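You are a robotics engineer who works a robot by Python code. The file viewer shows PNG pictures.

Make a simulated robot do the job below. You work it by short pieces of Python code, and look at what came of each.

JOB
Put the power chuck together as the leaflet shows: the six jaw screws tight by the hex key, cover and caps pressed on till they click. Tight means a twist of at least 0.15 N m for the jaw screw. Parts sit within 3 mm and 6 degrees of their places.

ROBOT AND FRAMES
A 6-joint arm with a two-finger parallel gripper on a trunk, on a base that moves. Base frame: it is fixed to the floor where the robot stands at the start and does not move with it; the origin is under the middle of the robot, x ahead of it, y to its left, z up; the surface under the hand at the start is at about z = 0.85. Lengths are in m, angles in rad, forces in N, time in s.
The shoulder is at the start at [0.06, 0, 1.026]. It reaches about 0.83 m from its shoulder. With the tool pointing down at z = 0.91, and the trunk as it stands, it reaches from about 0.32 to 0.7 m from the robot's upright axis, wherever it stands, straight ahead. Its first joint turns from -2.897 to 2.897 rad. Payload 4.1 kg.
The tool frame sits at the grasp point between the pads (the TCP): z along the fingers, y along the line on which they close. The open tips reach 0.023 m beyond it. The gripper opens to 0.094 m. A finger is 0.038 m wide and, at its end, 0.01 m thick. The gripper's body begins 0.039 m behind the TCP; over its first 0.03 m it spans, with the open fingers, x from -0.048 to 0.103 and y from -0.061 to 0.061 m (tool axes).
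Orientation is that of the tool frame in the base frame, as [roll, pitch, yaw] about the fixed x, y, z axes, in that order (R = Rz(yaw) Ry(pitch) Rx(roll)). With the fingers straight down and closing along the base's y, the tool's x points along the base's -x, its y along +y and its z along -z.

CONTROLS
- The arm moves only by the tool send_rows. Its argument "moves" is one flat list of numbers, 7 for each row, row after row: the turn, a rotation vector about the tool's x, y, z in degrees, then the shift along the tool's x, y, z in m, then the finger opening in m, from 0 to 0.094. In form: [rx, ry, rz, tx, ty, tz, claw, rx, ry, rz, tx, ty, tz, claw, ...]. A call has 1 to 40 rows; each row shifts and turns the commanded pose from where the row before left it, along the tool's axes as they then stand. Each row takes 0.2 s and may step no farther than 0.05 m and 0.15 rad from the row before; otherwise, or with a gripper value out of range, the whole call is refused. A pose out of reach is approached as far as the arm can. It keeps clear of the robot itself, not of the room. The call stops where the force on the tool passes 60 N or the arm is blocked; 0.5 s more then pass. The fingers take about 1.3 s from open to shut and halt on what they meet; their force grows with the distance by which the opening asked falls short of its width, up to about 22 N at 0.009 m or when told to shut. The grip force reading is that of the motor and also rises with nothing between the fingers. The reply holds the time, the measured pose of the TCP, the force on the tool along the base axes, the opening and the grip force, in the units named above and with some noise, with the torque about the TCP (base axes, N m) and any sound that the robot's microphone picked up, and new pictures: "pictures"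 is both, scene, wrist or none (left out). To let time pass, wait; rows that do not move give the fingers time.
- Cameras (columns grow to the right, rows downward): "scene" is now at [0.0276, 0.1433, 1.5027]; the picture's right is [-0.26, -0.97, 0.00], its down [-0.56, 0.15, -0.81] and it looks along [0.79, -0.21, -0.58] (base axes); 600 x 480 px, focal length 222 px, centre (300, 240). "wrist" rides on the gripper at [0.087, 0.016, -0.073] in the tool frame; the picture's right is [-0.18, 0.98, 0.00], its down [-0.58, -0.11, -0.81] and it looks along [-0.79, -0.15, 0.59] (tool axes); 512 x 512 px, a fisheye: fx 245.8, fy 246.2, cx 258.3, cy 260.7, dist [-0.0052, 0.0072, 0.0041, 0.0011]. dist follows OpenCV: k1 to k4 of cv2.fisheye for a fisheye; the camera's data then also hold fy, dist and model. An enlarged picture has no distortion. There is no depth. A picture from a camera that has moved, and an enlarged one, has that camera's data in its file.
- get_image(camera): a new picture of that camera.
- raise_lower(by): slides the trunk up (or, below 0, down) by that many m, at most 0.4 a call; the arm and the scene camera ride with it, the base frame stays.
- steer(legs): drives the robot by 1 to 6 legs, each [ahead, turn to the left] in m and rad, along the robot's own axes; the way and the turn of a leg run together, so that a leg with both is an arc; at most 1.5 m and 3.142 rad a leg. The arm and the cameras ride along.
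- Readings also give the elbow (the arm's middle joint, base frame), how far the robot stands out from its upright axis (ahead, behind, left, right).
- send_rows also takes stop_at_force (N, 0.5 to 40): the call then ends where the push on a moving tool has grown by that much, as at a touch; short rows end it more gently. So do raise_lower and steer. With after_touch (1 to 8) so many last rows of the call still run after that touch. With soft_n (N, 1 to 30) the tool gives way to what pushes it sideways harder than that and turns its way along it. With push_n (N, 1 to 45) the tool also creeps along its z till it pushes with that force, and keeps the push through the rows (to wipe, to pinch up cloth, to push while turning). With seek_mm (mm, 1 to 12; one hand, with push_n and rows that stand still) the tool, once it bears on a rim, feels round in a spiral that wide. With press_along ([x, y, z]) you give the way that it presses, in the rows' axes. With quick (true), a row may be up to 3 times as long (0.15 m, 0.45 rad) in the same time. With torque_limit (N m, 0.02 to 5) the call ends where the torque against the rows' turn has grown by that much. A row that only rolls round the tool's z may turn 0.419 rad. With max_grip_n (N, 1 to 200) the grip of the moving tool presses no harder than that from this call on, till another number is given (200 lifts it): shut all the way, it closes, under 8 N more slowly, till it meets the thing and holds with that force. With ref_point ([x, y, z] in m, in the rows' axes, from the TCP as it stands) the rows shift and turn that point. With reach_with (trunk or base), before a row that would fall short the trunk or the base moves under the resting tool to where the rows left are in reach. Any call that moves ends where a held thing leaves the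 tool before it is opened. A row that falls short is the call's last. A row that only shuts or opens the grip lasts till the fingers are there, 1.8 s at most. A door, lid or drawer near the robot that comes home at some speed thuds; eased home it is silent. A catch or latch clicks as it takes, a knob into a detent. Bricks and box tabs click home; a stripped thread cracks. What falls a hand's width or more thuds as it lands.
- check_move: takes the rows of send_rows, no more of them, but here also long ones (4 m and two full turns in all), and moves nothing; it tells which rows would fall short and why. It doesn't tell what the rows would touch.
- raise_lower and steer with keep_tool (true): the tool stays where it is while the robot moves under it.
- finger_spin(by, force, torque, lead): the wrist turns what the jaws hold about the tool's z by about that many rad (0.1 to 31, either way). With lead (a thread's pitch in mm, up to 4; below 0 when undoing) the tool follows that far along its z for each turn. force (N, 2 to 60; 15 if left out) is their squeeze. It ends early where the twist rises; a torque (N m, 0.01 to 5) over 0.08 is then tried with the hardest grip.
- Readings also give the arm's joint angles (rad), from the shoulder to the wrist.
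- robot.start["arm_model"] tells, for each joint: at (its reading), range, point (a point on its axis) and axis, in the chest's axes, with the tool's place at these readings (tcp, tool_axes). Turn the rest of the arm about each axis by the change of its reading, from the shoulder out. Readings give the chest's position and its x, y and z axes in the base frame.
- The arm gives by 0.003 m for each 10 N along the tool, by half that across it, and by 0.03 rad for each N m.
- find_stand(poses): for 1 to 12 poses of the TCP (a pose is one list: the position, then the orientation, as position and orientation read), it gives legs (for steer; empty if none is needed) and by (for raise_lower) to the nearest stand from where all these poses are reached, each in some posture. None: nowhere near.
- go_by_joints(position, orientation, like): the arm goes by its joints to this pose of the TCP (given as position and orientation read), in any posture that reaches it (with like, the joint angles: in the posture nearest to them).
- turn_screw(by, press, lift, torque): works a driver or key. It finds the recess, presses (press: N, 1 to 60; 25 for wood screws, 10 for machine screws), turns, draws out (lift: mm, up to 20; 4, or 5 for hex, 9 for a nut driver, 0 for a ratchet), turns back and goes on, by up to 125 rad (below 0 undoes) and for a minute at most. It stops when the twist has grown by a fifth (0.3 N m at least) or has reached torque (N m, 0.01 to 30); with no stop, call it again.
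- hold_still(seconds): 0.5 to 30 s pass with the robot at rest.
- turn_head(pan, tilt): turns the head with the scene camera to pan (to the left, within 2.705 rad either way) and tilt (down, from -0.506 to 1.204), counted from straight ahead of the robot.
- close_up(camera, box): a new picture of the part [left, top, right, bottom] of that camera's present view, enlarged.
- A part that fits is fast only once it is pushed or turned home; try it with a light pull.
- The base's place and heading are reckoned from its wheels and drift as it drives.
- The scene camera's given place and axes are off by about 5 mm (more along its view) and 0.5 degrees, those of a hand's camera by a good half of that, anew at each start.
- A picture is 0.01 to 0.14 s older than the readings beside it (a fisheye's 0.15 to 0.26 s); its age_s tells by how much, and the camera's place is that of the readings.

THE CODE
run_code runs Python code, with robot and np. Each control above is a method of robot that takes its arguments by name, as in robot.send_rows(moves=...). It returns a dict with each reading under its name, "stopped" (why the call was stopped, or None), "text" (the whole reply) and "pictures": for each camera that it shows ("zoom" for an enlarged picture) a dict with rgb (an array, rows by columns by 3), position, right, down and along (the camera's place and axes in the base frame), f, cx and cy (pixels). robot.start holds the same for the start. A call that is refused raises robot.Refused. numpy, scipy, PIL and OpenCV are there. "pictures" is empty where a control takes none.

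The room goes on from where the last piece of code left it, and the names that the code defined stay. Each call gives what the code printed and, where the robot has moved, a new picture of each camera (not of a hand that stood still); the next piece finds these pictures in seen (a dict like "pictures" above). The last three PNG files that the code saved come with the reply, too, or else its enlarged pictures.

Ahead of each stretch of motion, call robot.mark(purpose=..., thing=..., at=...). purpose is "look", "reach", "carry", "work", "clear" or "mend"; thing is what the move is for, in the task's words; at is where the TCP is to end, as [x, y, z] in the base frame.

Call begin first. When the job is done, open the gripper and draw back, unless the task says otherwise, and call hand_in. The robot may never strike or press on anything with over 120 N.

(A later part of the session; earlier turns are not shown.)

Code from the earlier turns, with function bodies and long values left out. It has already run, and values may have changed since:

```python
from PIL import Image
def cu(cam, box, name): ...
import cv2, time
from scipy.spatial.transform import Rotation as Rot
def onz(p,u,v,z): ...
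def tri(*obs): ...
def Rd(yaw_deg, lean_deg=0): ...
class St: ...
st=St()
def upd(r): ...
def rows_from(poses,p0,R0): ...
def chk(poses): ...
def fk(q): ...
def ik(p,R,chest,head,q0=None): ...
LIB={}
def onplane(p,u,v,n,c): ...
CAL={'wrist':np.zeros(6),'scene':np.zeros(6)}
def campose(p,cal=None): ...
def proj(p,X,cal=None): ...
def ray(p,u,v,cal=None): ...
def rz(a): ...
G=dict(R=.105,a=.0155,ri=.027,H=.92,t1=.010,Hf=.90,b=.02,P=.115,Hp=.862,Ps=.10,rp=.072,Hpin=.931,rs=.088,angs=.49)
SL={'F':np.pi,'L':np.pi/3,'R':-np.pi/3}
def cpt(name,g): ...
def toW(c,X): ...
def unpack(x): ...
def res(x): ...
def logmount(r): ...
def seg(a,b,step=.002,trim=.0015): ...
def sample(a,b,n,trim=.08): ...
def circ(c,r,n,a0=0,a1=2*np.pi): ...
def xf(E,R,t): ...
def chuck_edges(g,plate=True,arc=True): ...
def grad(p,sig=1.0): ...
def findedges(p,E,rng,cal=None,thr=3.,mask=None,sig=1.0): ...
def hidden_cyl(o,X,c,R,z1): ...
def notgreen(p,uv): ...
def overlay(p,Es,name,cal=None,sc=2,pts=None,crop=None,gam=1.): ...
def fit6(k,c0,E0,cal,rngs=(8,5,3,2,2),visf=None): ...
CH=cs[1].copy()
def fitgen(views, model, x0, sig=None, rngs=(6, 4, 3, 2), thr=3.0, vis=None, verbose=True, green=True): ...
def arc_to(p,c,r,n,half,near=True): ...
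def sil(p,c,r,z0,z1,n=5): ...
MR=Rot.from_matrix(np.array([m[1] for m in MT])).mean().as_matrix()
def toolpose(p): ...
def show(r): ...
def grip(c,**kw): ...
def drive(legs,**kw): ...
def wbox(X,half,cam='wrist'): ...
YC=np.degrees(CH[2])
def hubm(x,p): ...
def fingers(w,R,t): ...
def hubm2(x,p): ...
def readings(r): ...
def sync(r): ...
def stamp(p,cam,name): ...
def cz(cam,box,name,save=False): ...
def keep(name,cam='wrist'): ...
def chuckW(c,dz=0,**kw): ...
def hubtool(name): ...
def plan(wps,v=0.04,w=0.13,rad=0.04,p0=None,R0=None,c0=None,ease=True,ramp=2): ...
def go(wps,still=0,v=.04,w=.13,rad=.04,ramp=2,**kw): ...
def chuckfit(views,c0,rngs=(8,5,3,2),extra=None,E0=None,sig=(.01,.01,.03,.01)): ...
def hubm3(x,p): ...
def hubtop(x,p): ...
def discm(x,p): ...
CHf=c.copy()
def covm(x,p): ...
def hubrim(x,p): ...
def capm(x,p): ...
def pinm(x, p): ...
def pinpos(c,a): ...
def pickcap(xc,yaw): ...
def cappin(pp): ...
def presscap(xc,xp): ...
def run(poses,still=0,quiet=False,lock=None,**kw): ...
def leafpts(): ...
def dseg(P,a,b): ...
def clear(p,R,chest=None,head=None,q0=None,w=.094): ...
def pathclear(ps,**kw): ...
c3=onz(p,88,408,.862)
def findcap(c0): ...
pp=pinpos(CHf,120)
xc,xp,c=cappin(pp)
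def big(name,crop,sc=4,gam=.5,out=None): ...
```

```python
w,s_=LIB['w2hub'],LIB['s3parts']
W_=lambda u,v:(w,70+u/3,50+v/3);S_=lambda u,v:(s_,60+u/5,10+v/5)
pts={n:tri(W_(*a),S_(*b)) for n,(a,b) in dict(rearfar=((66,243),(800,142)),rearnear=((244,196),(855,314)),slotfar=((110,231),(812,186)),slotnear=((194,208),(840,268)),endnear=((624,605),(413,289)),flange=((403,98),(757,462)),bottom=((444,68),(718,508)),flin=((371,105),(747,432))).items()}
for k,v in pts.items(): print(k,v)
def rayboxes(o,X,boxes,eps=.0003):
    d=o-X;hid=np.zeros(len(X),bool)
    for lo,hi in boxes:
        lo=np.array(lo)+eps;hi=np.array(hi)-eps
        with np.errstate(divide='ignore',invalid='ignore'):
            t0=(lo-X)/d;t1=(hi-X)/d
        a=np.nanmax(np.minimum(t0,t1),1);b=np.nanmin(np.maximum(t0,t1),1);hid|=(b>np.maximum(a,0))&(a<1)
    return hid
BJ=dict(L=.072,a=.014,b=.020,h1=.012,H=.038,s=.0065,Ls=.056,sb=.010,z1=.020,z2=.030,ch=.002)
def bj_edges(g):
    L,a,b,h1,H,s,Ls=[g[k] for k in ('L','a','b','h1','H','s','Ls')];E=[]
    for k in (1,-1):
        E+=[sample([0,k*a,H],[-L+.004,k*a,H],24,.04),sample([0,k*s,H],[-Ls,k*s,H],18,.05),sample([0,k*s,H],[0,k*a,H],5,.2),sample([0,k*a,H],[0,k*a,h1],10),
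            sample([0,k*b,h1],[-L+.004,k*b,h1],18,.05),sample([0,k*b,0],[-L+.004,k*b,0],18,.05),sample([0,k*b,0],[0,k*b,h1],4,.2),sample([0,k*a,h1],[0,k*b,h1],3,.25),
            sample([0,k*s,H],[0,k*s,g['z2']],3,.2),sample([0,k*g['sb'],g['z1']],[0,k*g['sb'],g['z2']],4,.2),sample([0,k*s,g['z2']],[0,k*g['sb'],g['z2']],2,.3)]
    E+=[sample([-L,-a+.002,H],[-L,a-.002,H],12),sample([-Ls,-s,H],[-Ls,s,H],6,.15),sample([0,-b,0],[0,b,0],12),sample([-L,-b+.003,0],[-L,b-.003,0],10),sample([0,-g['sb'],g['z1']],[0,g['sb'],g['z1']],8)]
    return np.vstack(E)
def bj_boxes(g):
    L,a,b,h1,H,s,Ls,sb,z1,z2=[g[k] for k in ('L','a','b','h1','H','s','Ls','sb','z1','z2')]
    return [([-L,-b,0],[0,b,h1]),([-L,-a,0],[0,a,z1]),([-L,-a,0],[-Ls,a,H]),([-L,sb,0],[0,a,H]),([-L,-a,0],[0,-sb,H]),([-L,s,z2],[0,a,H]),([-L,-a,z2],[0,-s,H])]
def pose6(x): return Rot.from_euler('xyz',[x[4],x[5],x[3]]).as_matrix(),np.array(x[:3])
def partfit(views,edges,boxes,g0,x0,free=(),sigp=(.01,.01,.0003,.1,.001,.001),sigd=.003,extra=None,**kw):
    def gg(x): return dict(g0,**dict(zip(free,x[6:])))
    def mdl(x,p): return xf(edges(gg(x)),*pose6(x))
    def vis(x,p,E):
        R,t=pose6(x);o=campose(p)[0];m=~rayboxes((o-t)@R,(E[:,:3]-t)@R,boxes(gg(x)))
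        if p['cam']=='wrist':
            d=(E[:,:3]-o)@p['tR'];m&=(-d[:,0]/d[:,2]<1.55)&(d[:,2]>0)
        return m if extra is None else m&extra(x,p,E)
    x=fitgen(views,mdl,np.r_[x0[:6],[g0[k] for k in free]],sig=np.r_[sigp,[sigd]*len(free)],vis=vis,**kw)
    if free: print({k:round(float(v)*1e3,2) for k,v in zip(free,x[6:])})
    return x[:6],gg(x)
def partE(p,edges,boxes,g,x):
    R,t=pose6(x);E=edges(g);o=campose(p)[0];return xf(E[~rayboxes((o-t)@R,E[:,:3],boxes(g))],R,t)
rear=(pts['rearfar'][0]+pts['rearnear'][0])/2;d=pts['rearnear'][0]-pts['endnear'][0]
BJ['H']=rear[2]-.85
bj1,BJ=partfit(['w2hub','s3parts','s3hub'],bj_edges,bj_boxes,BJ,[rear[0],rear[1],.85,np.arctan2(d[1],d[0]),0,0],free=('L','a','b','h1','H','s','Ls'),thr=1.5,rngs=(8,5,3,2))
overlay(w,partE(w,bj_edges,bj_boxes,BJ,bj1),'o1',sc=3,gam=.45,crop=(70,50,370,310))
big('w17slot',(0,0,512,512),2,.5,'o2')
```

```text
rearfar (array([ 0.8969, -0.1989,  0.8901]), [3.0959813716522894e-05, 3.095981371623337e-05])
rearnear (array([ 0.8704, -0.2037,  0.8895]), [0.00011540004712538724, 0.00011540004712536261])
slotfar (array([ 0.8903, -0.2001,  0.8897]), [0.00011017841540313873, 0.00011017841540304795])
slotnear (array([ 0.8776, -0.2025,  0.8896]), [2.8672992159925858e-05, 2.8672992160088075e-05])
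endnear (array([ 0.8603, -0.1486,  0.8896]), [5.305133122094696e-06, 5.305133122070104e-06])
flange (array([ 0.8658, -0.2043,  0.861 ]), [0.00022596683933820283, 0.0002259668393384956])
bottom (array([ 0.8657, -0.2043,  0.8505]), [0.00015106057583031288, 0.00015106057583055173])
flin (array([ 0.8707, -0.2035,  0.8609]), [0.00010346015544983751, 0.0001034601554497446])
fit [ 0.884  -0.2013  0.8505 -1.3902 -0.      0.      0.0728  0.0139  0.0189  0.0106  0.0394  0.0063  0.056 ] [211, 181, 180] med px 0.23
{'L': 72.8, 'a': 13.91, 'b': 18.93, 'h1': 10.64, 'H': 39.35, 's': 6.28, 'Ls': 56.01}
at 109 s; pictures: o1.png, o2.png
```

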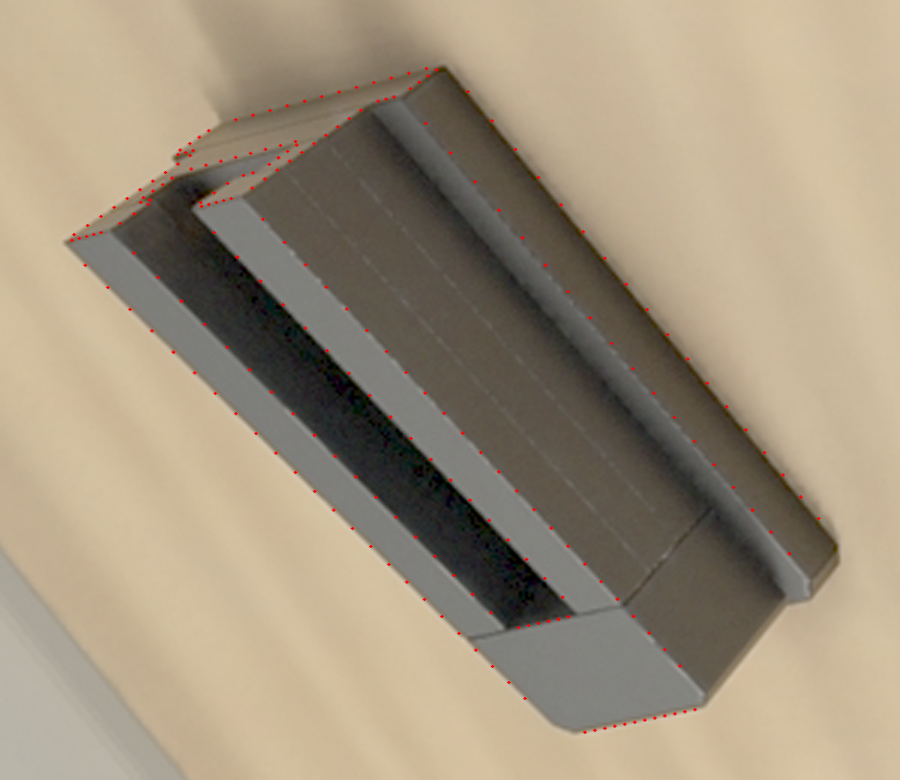

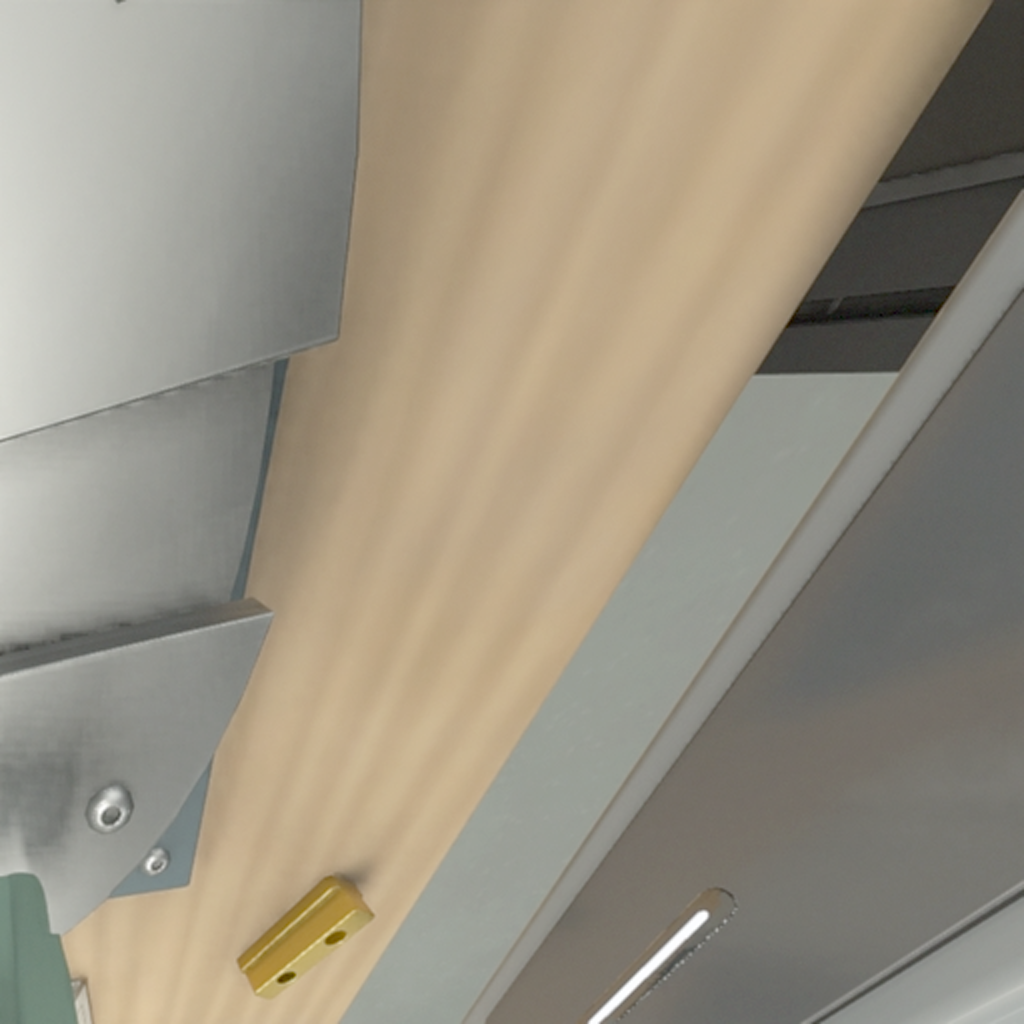

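```python
def slotm(x,p):
    Hf,t1,b=x;E=[];R=G['R']-.0001;H=G['H'];xo=np.sqrt(R**2-G['a']**2)
    th=SL['R'];e=[circ([0,0,Hf],R,16,-.18,.05),sample([np.sqrt(R*R-b*b),-b,Hf],[np.sqrt(R*R-b*b),-b,H-t1],8,.15),circ([0,0,H-t1],R,20,-1.2,-.15),circ([0,0,Hf],R,20,-1.2,-.22),sample([xo,-G['a'],H],[xo,-G['a'],H-t1],6,.2)]
    return xf(xf(np.vstack(e),rz(th),0),rz(CH[2]),np.r_[CH[:2],0])
xs=fitgen(['w2chuck','w2all'],slotm,[G['H']-.0255,.0124,.0206],rngs=(3,2,2),thr=1.5);print('floor depth',G['H']-xs[0])
overlay(LIB['w2chuck'],slotm(xs,None),'o2',sc=4,gam=.5,crop=(80,60,330,200))
G['Hf'],G['t1'],G['b']=xs
def gp(x,dx): return np.array(x[:2])+dx*np.array([np.cos(x[3]),np.sin(x[3])])
g1=gp(bj1,-.039);y1=np.degrees(bj1[3])+180
robot.mark(purpose='clear',thing='red cap',at=[st.cp[0],st.cp[1],.98])
r=grip(.026,quiet=True)
robot.mark(purpose='reach',thing='base jaw',at=[*g1,.9015])
ps=plan([([*st.cp[:2],.975],Rd(YC+270),.03),([.70,-.05,.99],Rd(190),.05),([*g1,.94],Rd(y1),.05)],rad=.03,w=.145);pathclear(ps)
r=run(ps,still=2)
p=cz('wrist',wbox([*g1,.875],75),'w18')
bj1,BJ=partfit(['w18'],bj_edges,bj_boxes,BJ,bj1,free=(),thr=1.5,rngs=(20,12,6,3,2),sigp=(.01,.01,.001,.1,.001,.001))
overlay(p,partE(p,bj_edges,bj_boxes,BJ,bj1),'o1',gam=.5)
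```

```text
code55:3: RuntimeWarning: invalid value encountered in sqrt
  th=SL['R'];e=[circ([0,0,Hf],R,16,-.18,.05),sample([np.sqrt(R*R-b*b),-b,Hf],[np.sqrt(R*R-b*b),-b,H-t1],8,.15),circ([0,0,H-t1],R,20,-1.2,-.15),circ([0,0,Hf],R,20,-1.2,-.22),sample([xo,-G['a'],H],[xo,-G['a'],H-t1],6,.2)]
fit [0.8954 0.0123 0.0191] [58, 69] med px 0.33
floor depth 0.024327801378644542
min clearance (np.float64(0.071), 'hand') ik err 0.0 end q [0.28 1.   0.   1.21 0.   0.93 1.11]
t 114.7 p [ 0.8788 -0.1647  0.9389] yaw 100.37 z-axis [-0.0077  0.0018 -1.    ] F [-0.6, -0.6, 1.1] T [-0.03, 0.03, -0.02] w 0.0503 gf 0.0  
   > mean force: [-0.24, -0.24, 0.15]
   cam-cmd [ 2.7 -2.9 -2.5] tcp-cmd [ 2.6 -1.8 -0.6] deg [0.1  0.44 0.02] q [0.288, 1.014, 0.0, 1.194, 0.002, 0.939, 1.101] chest z 1.153
fit [ 0.8835 -0.1942  0.8503 -1.3942 -0.002   0.0042] [175] med px 0.26
at 115 s; pictures: scene, wrist, o2.png, o1.png
```

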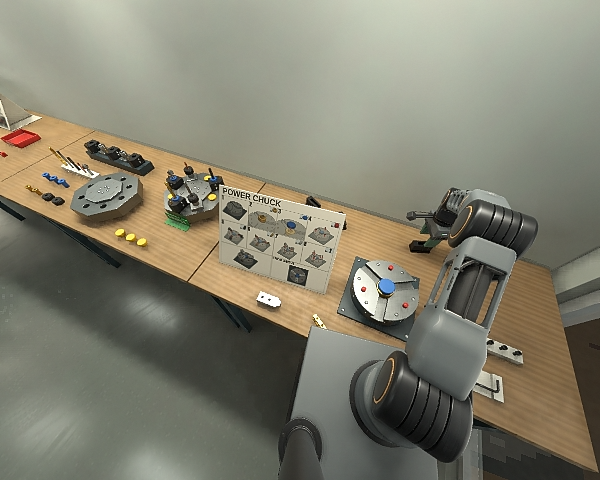

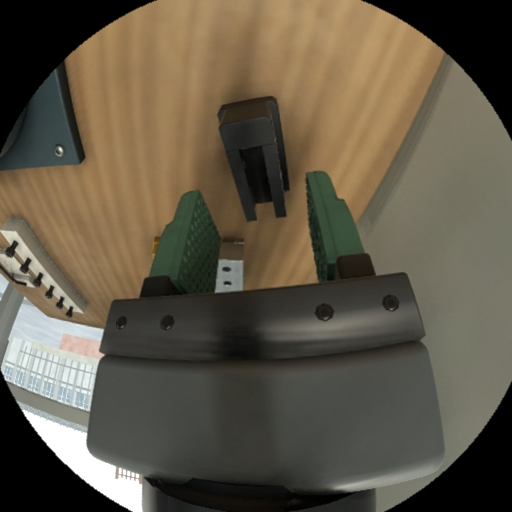

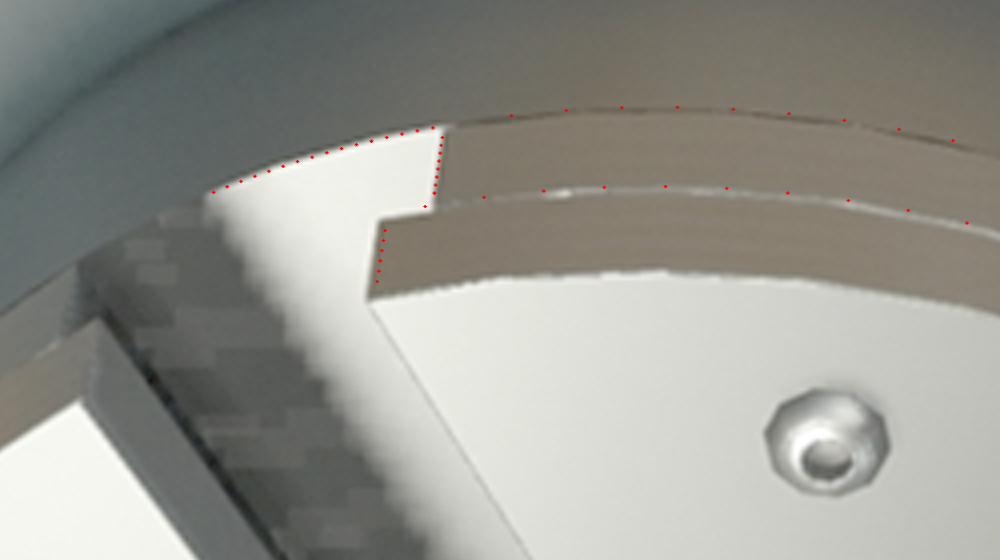

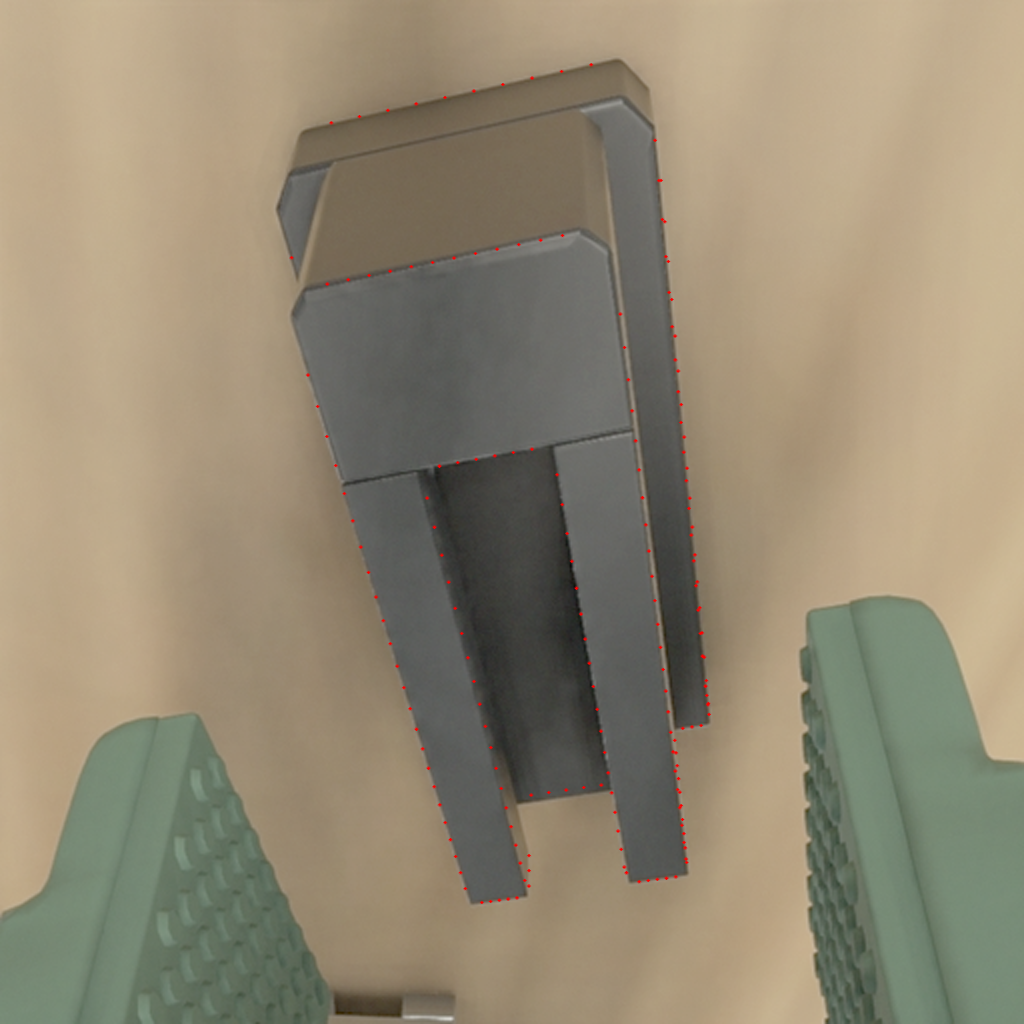

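```python
CAL['wrist'][:3]+=MR.T@np.array([-.0033,0,0])
sh=np.array([.0006,.0032,0]);Rs=campose(LIB['S3'])[1];CAL['scene'][:3]+=Rs.T@sh
CH[:2]+=sh[:2];CHf[:2]+=sh[:2];print(CAL)
bj1,_=partfit(['w18'],bj_edges,bj_boxes,BJ,bj1+np.r_[.0006,-.0033,0,0,0,0],thr=1.5,rngs=(8,6,3,2),sigp=(.01,.01,.001,.1,.001,.001))
bj1,BJ=partfit(['w18'],bj_edges,bj_boxes,BJ,bj1,free=('L','a','b','h1','s','Ls','z1'),thr=1.5,rngs=(5,3,2),sigp=(.01,.01,.00001,.1,.0001,.0001))
g1=gp(bj1,-.039);y1=np.degrees(bj1[3])+180
r=go([([*g1,.915],Rd(y1),.044),([*g1,.9015],None,.044)],v=.012,quiet=True)
r=grip(0.,quiet=True);r=grip(0.,still=1)
robot.mark(purpose='carry',thing='base jaw',at=[.69,-.16,.947])
r=go([(st.cp+[0,0,.012],)],v=.003,ramp=3,still=2)
p=cz('wrist',wbox(st.p+[0,0,-.02],95),'w19')
x_,_=partfit(['w19'],bj_edges,bj_boxes,BJ,bj1+np.r_[0,0,.011,0,0,0],thr=1.5,rngs=(14,8,4,2),sigp=(.01,.01,.01,.1,.1,.1))
def intool(p,x):
    R,t=pose6(x);return p['tR'].T@R,p['tR'].T@(t-p['tp'])
hR,ht=intool(p,x_);print(ht,Rot.from_matrix(Rd(180).T@np.eye(3)@hR.T).as_rotvec(degrees=True))
overlay(p,partE(p,bj_edges,bj_boxes,BJ,x_),'o1',gam=.5)
```

```text
{'wrist': array([0.0001, 0.0028, 0.0026, 0.0029, 0.0004, 0.0024]), 'scene': array([-0.0007, -0.0007,  0.0013, -0.0027,  0.0022, -0.0036])}
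fit [ 0.8841 -0.1974  0.8503 -1.3941 -0.0022  0.0043] [174] med px 0.26
fit [ 0.8841 -0.1975  0.8503 -1.393  -0.0022  0.0043  0.0728  0.0139  0.019   0.0106  0.0064  0.056   0.0214] [173] med px 0.25
{'L': 72.81, 'a': 13.86, 'b': 18.97, 'h1': 10.55, 's': 6.43, 'Ls': 56.05, 'z1': 21.39}
t 117.9 p [ 0.8768 -0.159   0.9016] yaw 100.42 z-axis [-0.0054  0.0025 -1.    ] F [0.1, 0.6, -0.1] T [0.18, -0.03, 0.02] w 0.0281 gf 22.2  
   > mean force: [-0.13, -0.14, 0.5]
   cam-cmd [-0.8  0.1  0.2] tcp-cmd [0.3 0.2 0.2] deg [0.1  0.19 0.17] q [0.278, 1.077, 0.0, 1.196, 0.002, 0.873, 1.11] chest z 1.153
t 119.8 p [ 0.8768 -0.159   0.9136] yaw 100.30 z-axis [-0.0072  0.003  -1.    ] F [0.7, -0.5, -6.3] T [0.01, -0.04, -0.02] w 0.0281 gf 22.3  
   > mean force: [0.07, -0.36, -5.78]
   cam-cmd [-0.9 -0.5  0. ] tcp-cmd [-0.   0.4 -0.2] deg [0.13 0.29 0.05] q [0.278, 1.052, 0.0, 1.204, 0.002, 0.892, 1.11] chest z 1.1534
fit [ 0.8844 -0.1978  0.8623 -1.3843  0.0063  0.0055] [100] med px 0.25
[-0.0397  0.0008  0.0512] [ 0.7314 -0.0751  0.3851]
at 120 s; pictures: scene, wrist, o1.png
```

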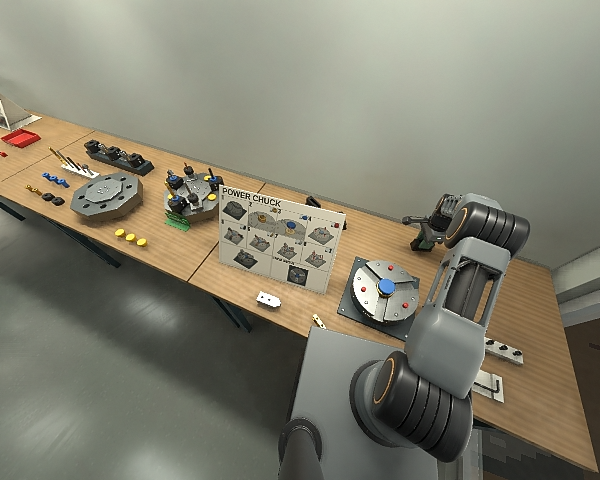

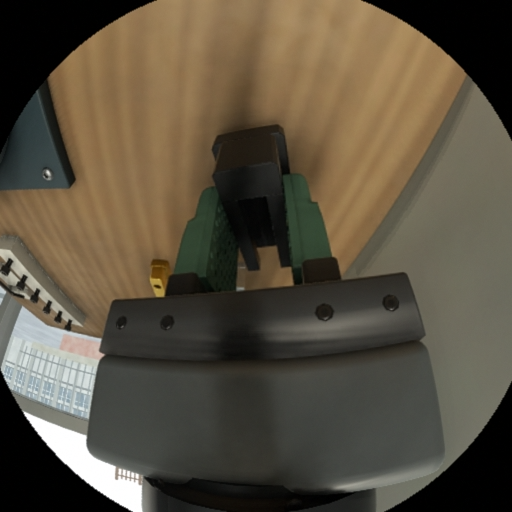

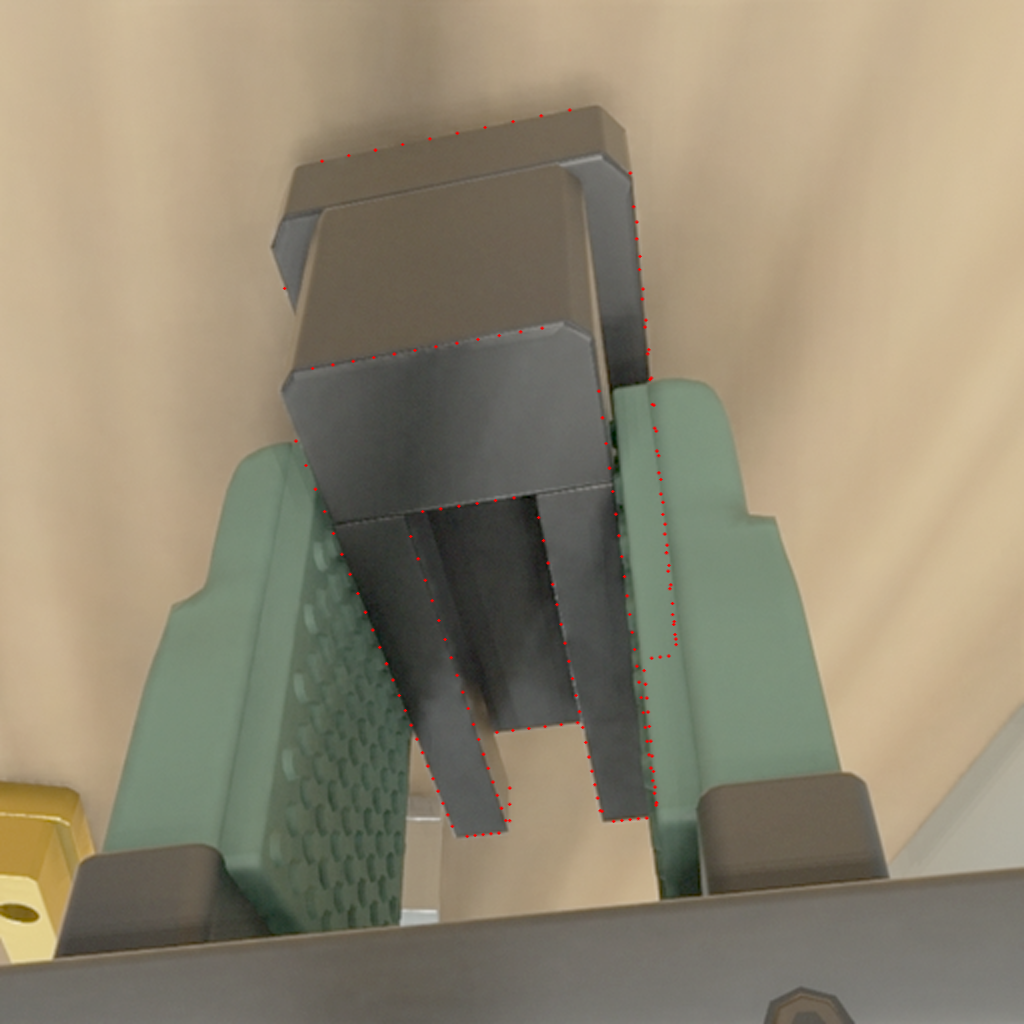

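```python
def slotframe(c,s): return rz(c[2]+SL[s]),np.r_[c[:2],c[3] if len(c)>3 else 0]
def slot_tool(c,s,r_rear,zb,ht):
    R,t=slotframe(c,s);Rt=Rd(np.degrees(c[2]+SL[s])+180);return t+R@np.array([r_rear,0,zb])-Rt@ht,Rt
p_,R_=slot_tool(CHf,'R',.110+BJ['L'],G['Hf']+.001,ht);print(p_)
ps=plan([([.85,-.165,.935],),(p_+rz(CHf[2]+SL['R'])@[.02,0,.003],R_),(p_,R_)],v=.014,w=.05,rad=.02,ramp=5);print(len(ps))
r=run(ps,still=2)
def held_pose(): 
    R=st.R@hR;return np.r_[st.p+st.R@ht,Rot.from_matrix(R).as_euler('xyz')[[2,0,1]]]
def slot_edges(s):
    H=G['H'];xo=np.sqrt(G['R']**2-G['a']**2);al=np.arcsin(G['a']/G['R'])
    e=[sample([G['ri']+.01,k*G['a'],H],[xo,k*G['a'],H],30,.04) for k in (1,-1)]+[circ([0,0,H],G['R']-.0002,20,al+.02,.9),circ([0,0,H],G['R']-.0002,20,-.9,-al-.02)]
    return xf(np.vstack(e),rz(SL[s]),0)
def hidepart(xp,boxes,g):
    def f(x,p,E):
        R,t=pose6(xp);return ~rayboxes((campose(p)[0]-t)@R,(E[:,:3]-t)@R,boxes(g),eps=-.0012)
    return f
def measure_bj(s):
    cz('wrist',[110,20,400,290],'w20a');p=cz('wrist',[170,50,340,280],'w20')
    x_,_=partfit(['w20'],bj_edges,bj_boxes,BJ,held_pose(),thr=1.5,rngs=(8,4,2),sigp=(.01,.01,.001,.1,.003,.02))
    c=chuckfit(['w20a','w20'],CHf,extra=hidepart(x_,bj_boxes,BJ),rngs=(20,12,6,3,2))
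    R,t=slotframe(c,s);Rp,tp=pose6(x_);lead=(tp+Rp@[-BJ['L'],0,0]-t)@R;rear=(tp-t)@R
    print('lead',(lead-[0,0,G['Hf']])*1e3,'rear',(rear-[0,0,G['Hf']])*1e3,'rot',Rot.from_matrix(R.T@Rp).as_rotvec(degrees=True))
    overlay(p,[partE(p,bj_edges,bj_boxes,BJ,x_),chuckW(c,c[3],plate=False)],'o1',gam=.5)
    return x_,c
x_,c=measure_bj('R')
```

```text
[ 0.6865 -0.1507  0.9474]
21
t 122.0 p [ 0.8177 -0.1639  0.9383] yaw 101.94 z-axis [ 0.0019  0.0009 -1.    ] F [-0.1, 1.0, -0.5] T [0.02, 0.0, -0.02] w 0.0001 gf 17.4 STOP: stopped in row 9: the held thing left the tool; the commanded pose is now the measured one
   cam-cmd [131.  -13.5  -9.5] tcp-cmd [131.5 -12.9  -8.7] deg [ 0.06 -0.1  -8.52] q [0.321, 0.843, 0.0, 1.536, 0.002, 0.759, 1.037] chest z 1.1534
fit [ 0.8245 -0.2016  0.8871 -1.3499  0.0147  0.0015] [11] med px 0.31
fit [ 0.6466 -0.0126 -0.1661  0.0035] [33, 6] med px 0.23
lead [167.1673 110.3752 -11.7336] rear [239.2955 100.4645 -11.845 ] rot [ 0.8494  0.0299 -7.8242]
at 122 s; pictures: scene, wrist, o1.png
```

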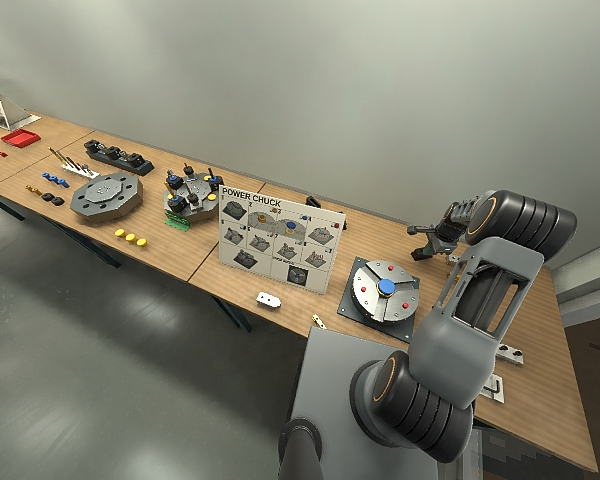

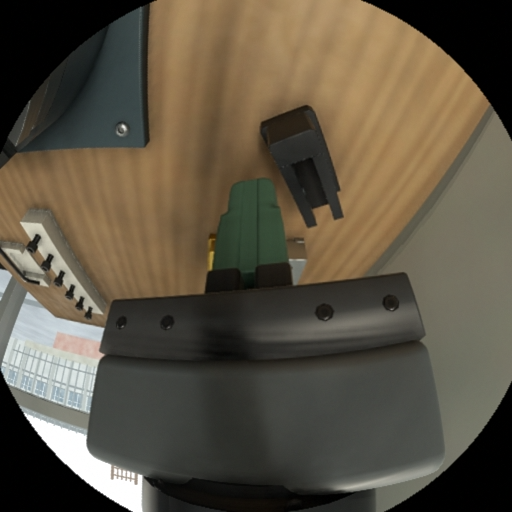

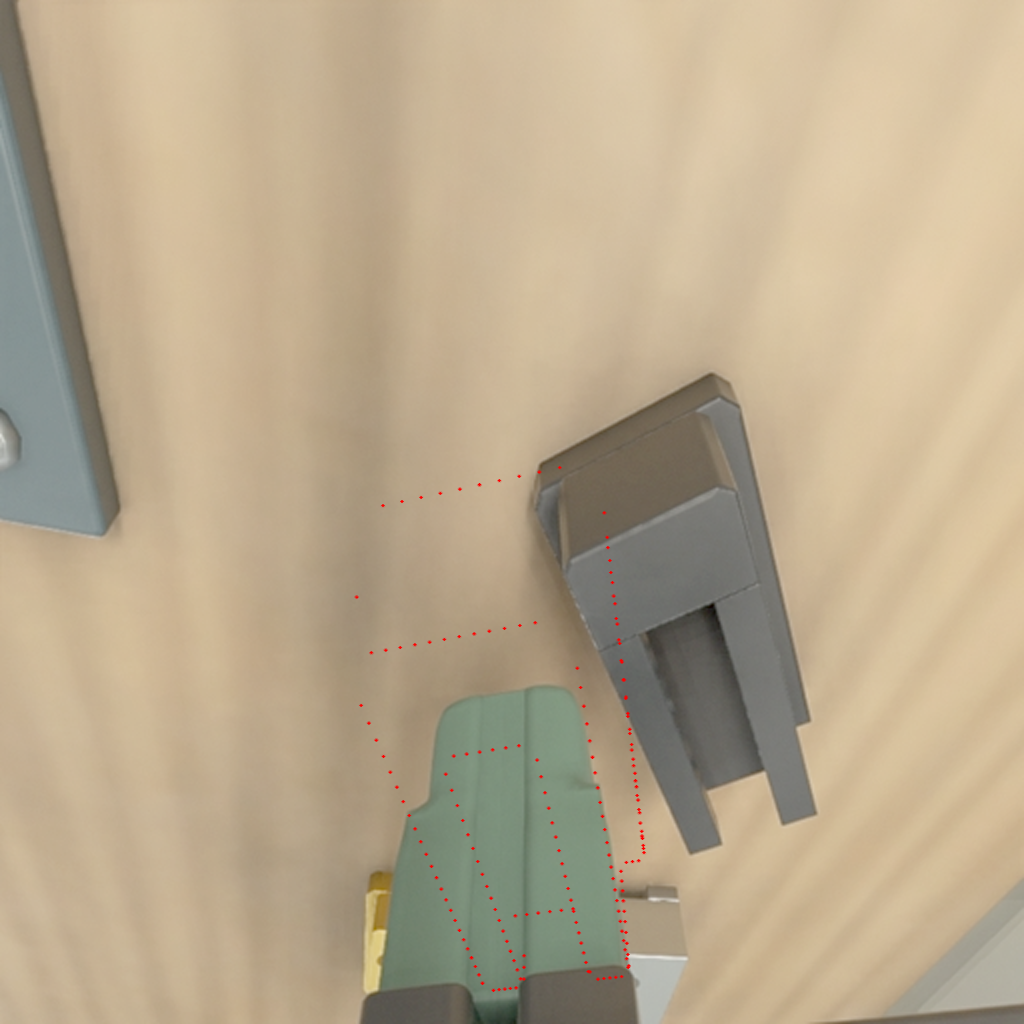

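```python
print(r['text'].split('\n')[-3:])
r=robot.hold_still(seconds=.5);sync(r)
p=cz('wrist',[235,85,375,240],'w21')
a=onz(p,0,0,.89)
F=keep('W21')
A=onz(F,306,226,.8898);B=onz(F,343,216,.8898);Cc=onz(F,325,146,.8898);rear=(A+B)/2;d=B-Cc
bj1,_=partfit(['w21'],bj_edges,bj_boxes,BJ,[rear[0],rear[1],.8503,np.arctan2(d[1],d[0]),0,0],thr=1.5,rngs=(20,12,6,3,2),sigp=(.01,.01,.001,.1,.001,.001))
overlay(p,partE(p,bj_edges,bj_boxes,BJ,bj1),'o1',gam=.5)
```

```text
['chest axes: [[1.0, -0.0004, -0.0003], [0.0004, 1.0, 0.0], [0.0003, 0.0, 1.0]]', 'head pan, tilt: [0.248, 0.948]', 'stopped in row 9: the held thing left the tool; the commanded pose is now the measured one']
fit [ 0.8651 -0.1996  0.8509 -1.0949  0.0031  0.001 ] [165] med px 0.25
at 123 s; pictures: scene, wrist, o1.png
```

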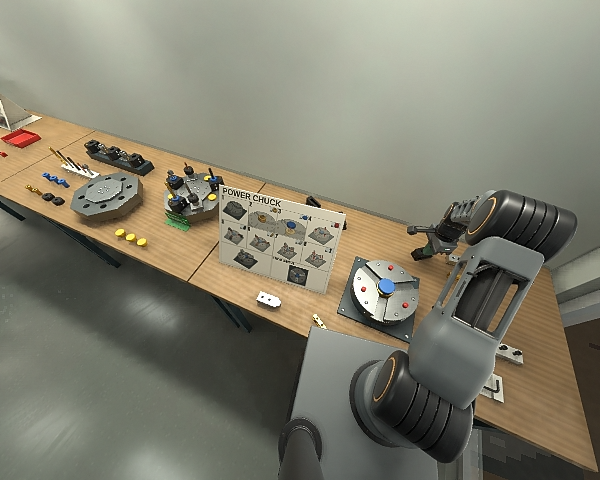

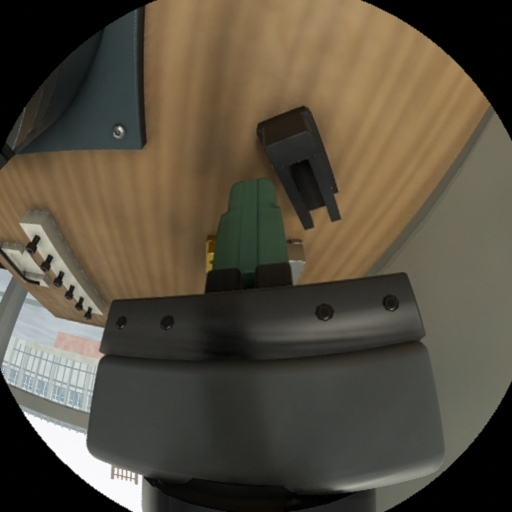

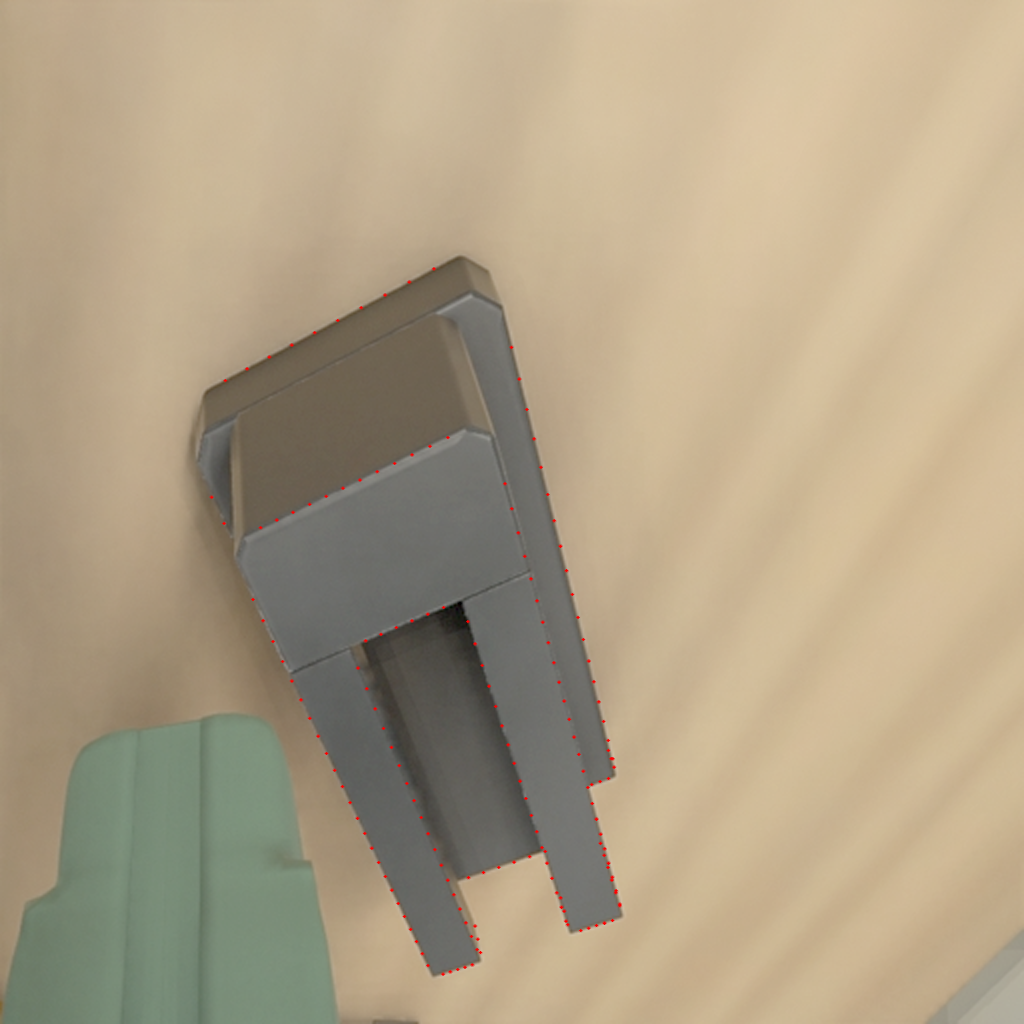

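```python
g1=gp(bj1,-.039);y1=np.degrees(bj1[3])+180
robot.mark(purpose='mend',thing='base jaw',at=[*g1,.90])
r=go([([*g1,.935],Rd(y1),.046)],v=.012,w=.08,quiet=True)
r=go([([*g1,.9045],None,.044)],v=.012,quiet=True)
r=grip(0.,quiet=True);r=grip(0.,still=1)
for i in range(3):
    r=go([(st.cp+[0,0,-.002],)],v=.0005,ramp=0,still=2,quiet=True)
    p=cz('wrist',wbox(st.p+[0,0,-.02],95),'w19')
    x_,_=partfit(['w19'],bj_edges,bj_boxes,BJ,bj1,thr=1.5,rngs=(14,8,4,2),sigp=(.01,.01,.01,.1,.1,.1),verbose=False)
    print(r['mean force'] if 'mean force' in r else r['text'][-60:],r['contact_force'],r['gripper_width'],'in tool',intool(p,x_)[1]*1e3,'z',st.cp[2],st.m[2])
```

```text
t 127.1 p [ 0.8472 -0.165   0.9044] yaw 117.46 z-axis [-0.0002  0.0017 -1.    ] F [0.7, -0.4, -0.1] T [0.08, 0.07, -0.01] w 0.0279 gf 21.6  
   > mean force: [-0.02, -0.05, 0.32]
   cam-cmd [ 0.  -0.  -0.3] tcp-cmd [-0.4 -0.  -0.1] deg [0.03 0.01 0.09] q [0.305, 0.993, 0.0, 1.36, 0.002, 0.789, 0.785] chest z 1.1534
[-1.67, 2.63, 6.99] [-1.8, 1.8, 6.9] 0.0279 in tool [-39.1718   0.6539  53.7466] z 0.9024317729852123 0.9042286100332254
[-0.97, 0.7, 9.2] [-0.2, 1.1, 10.9] 0.0279 in tool [-39.1995   0.5908  53.7083] z 0.9004317729852123 0.9042334932271863
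[1.15, -0.93, 13.49] [1.2, 0.1, 13.9] 0.0279 in tool [-39.1454   0.5676  53.7622] z 0.8984317729852123 0.9041865546629292
at 131 s; pictures: scene, wrist, 320_zoom.png, 324_zoom.png, 328_zoom.png
```

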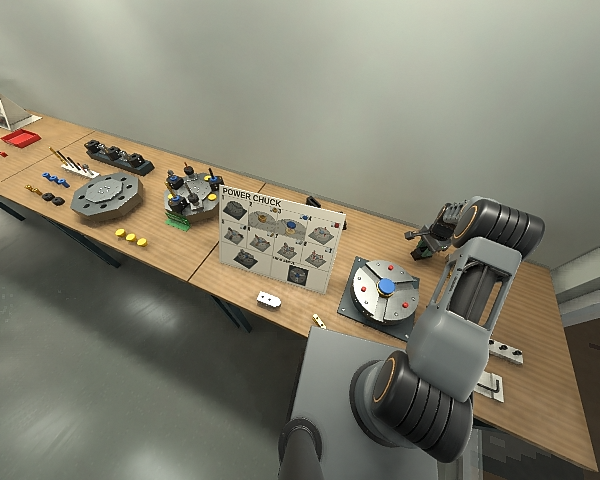

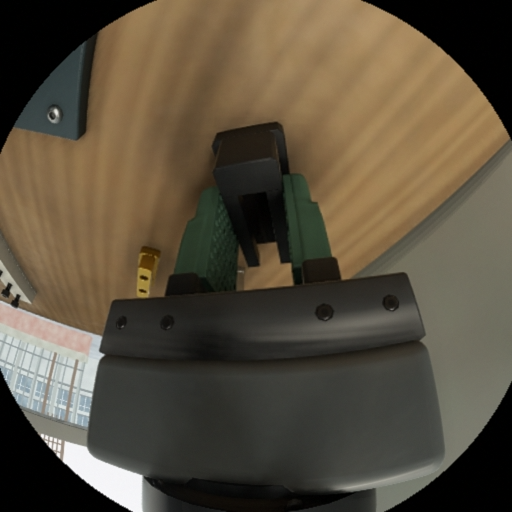

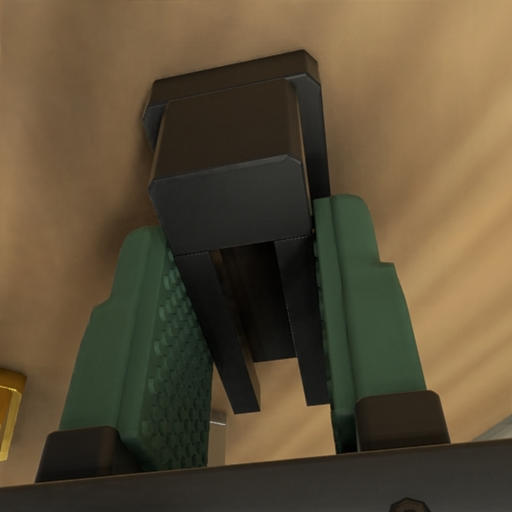

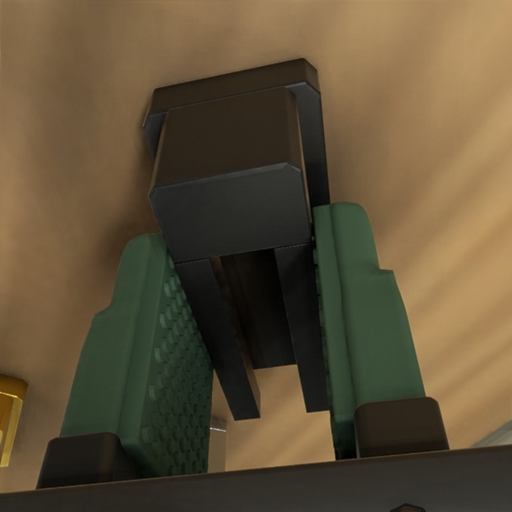

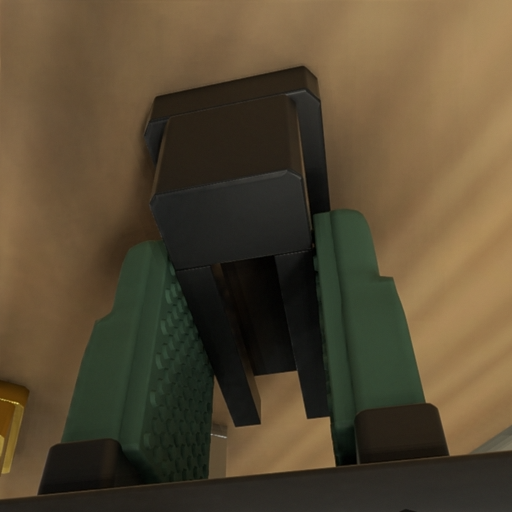

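```python
r=run([(st.cp+[0,0,.0045],Rd(y1),0.)],quiet=True)
r=grip(.034,quiet=True)
r=go([([*g1,.9002],Rd(y1),.034)],v=.003,ramp=0,quiet=True)
r=grip(0.,quiet=True);r=grip(0.,still=1)
def inhand_bj(ht0,show_=False):
    global hR,ht
    hR=Rd(0).T@rz(np.pi);ht=np.array(ht0)
    p=cz('wrist',wbox(st.p+[0,0,-.02],95),'w19')
    x_,_=partfit(['w19'],bj_edges,bj_boxes,BJ,held_pose(),thr=1.5,rngs=(14,8,4,2),sigp=(.01,.01,.01,.1,.1,.1),verbose=False)
    hR,ht=intool(p,x_);print('in tool',np.round(ht*1e3,2),np.round(Rot.from_matrix((Rd(0).T@rz(np.pi)).T@hR).as_rotvec(degrees=True),2))
    if show_: overlay(p,partE(p,bj_edges,bj_boxes,BJ,x_),'o1',gam=.5)
    return x_
inhand_bj([-.039,.0006,.0497])
robot.mark(purpose='carry',thing='base jaw',at=[.687,-.151,.946])
r=go([(st.cp+[0,0,.006],),(st.cp+[-.035,0,.02],)],v=.004,ramp=2,rad=.004,still=2)
x_=inhand_bj(ht,True)
```

```text
t 134.5 p [ 0.8473 -0.165   0.9002] yaw 117.37 z-axis [ 0.0024  0.0005 -1.    ] F [-0.1, -0.5, 0.7] T [-0.06, -0.04, 0.05] w 0.0279 gf 21.8  
   > mean force: [-0.15, -0.07, -0.03]
   cam-cmd [-0.4 -0.5 -1.6] tcp-cmd [ 0.3 -0.1 -1.1] deg [ 0.03 -0.14  0.11] q [0.305, 1.005, 0.0, 1.356, 0.003, 0.782, 0.784] chest z 1.1523
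in tool [-39.11   0.61  48.56] [0.4  0.02 0.24]
t 137.6 p [ 0.8129 -0.1647  0.9183] yaw 117.37 z-axis [-0.0011  0.0021 -1.    ] F [-0.4, 0.7, 0.0] T [0.02, 0.03, 0.01] w 0.0 gf 17.1 STOP: stopped in row 14: the held thing left the tool; the commanded pose is now the measured one
   cam-cmd [ 0.5  0.1 -1.8] tcp-cmd [ 0.7  0.5 -1.9] deg [0.12 0.06 0.1 ] q [0.326, 0.878, 0.0, 1.541, 0.005, 0.721, 0.763] chest z 1.1523
in tool [-40.49  -3.08  50.59] [-2.17 -1.43  0.41]
at 138 s; pictures: scene, wrist, o1.png
```

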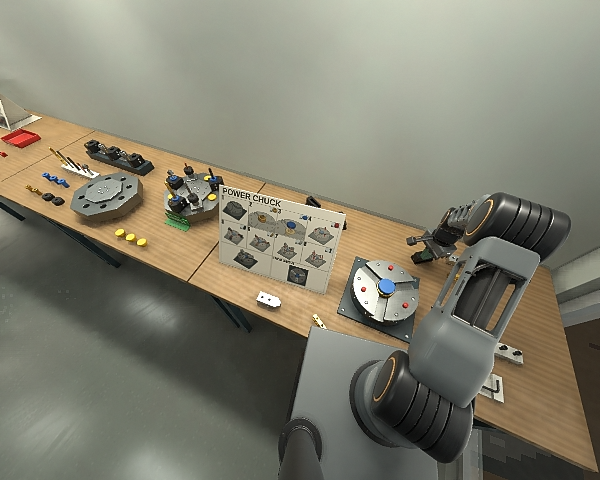

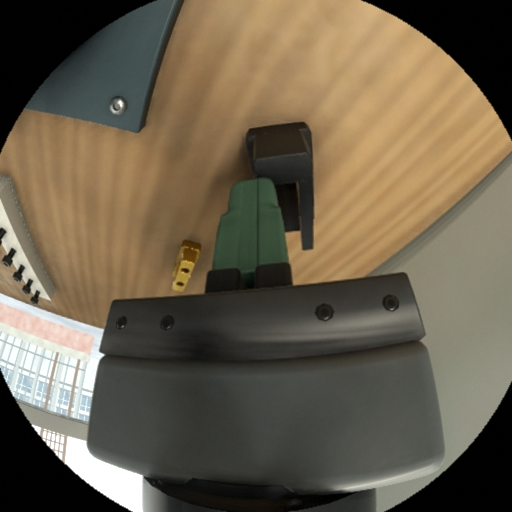

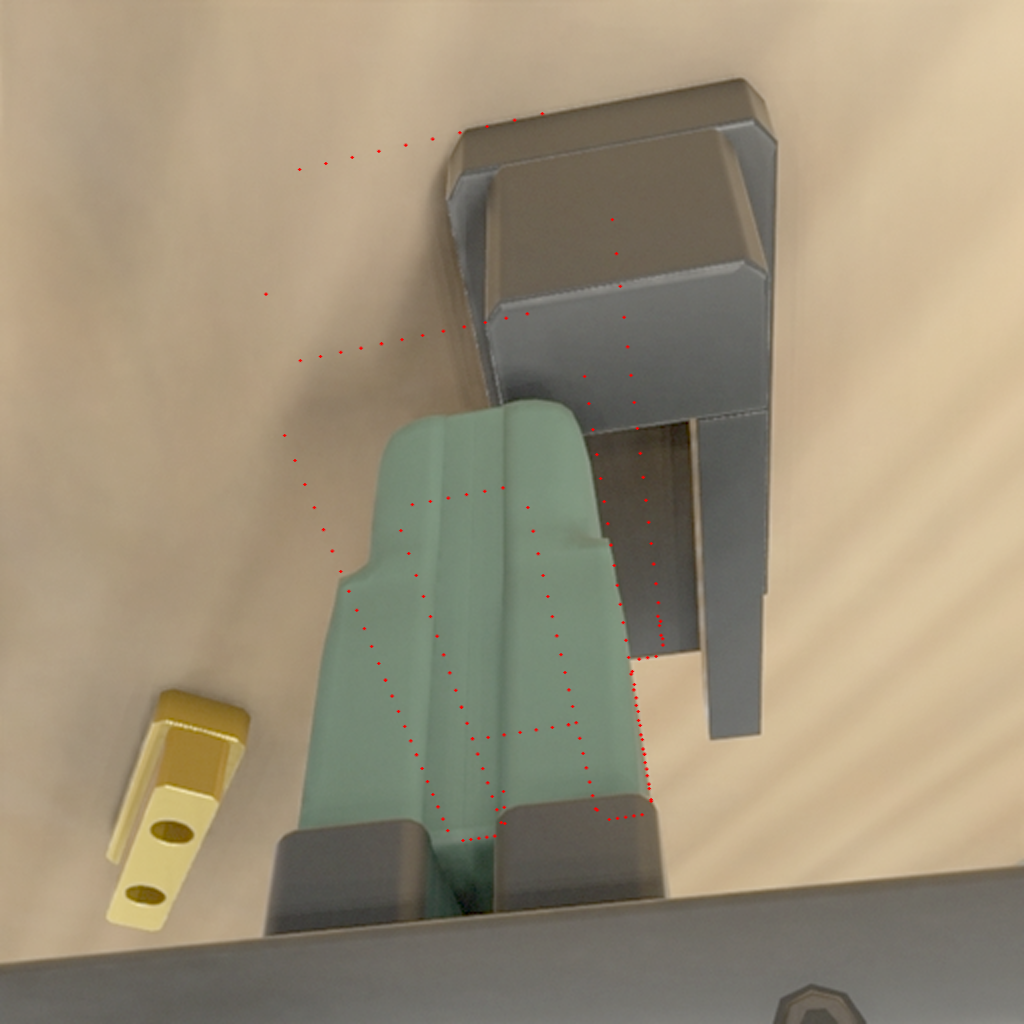

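```python
r=robot.hold_still(seconds=.5);sync(r);st.claw=0.
p=cz('wrist',[220,100,350,265],'w21')
bj1,_=partfit(['w21'],bj_edges,bj_boxes,BJ,bj1+np.r_[-.018,0,0,0,0,0],thr=1.5,rngs=(40,30,20,12,6,3,2),sigp=(.01,.01,.001,.1,.001,.001))
overlay(p,partE(p,bj_edges,bj_boxes,BJ,bj1),'o1',gam=.5)
```

```text
fit [ 0.8472 -0.1996  0.8506 -1.1059  0.0028  0.0017] [101] med px 0.23
at 138 s; pictures: scene, wrist, o1.png
```

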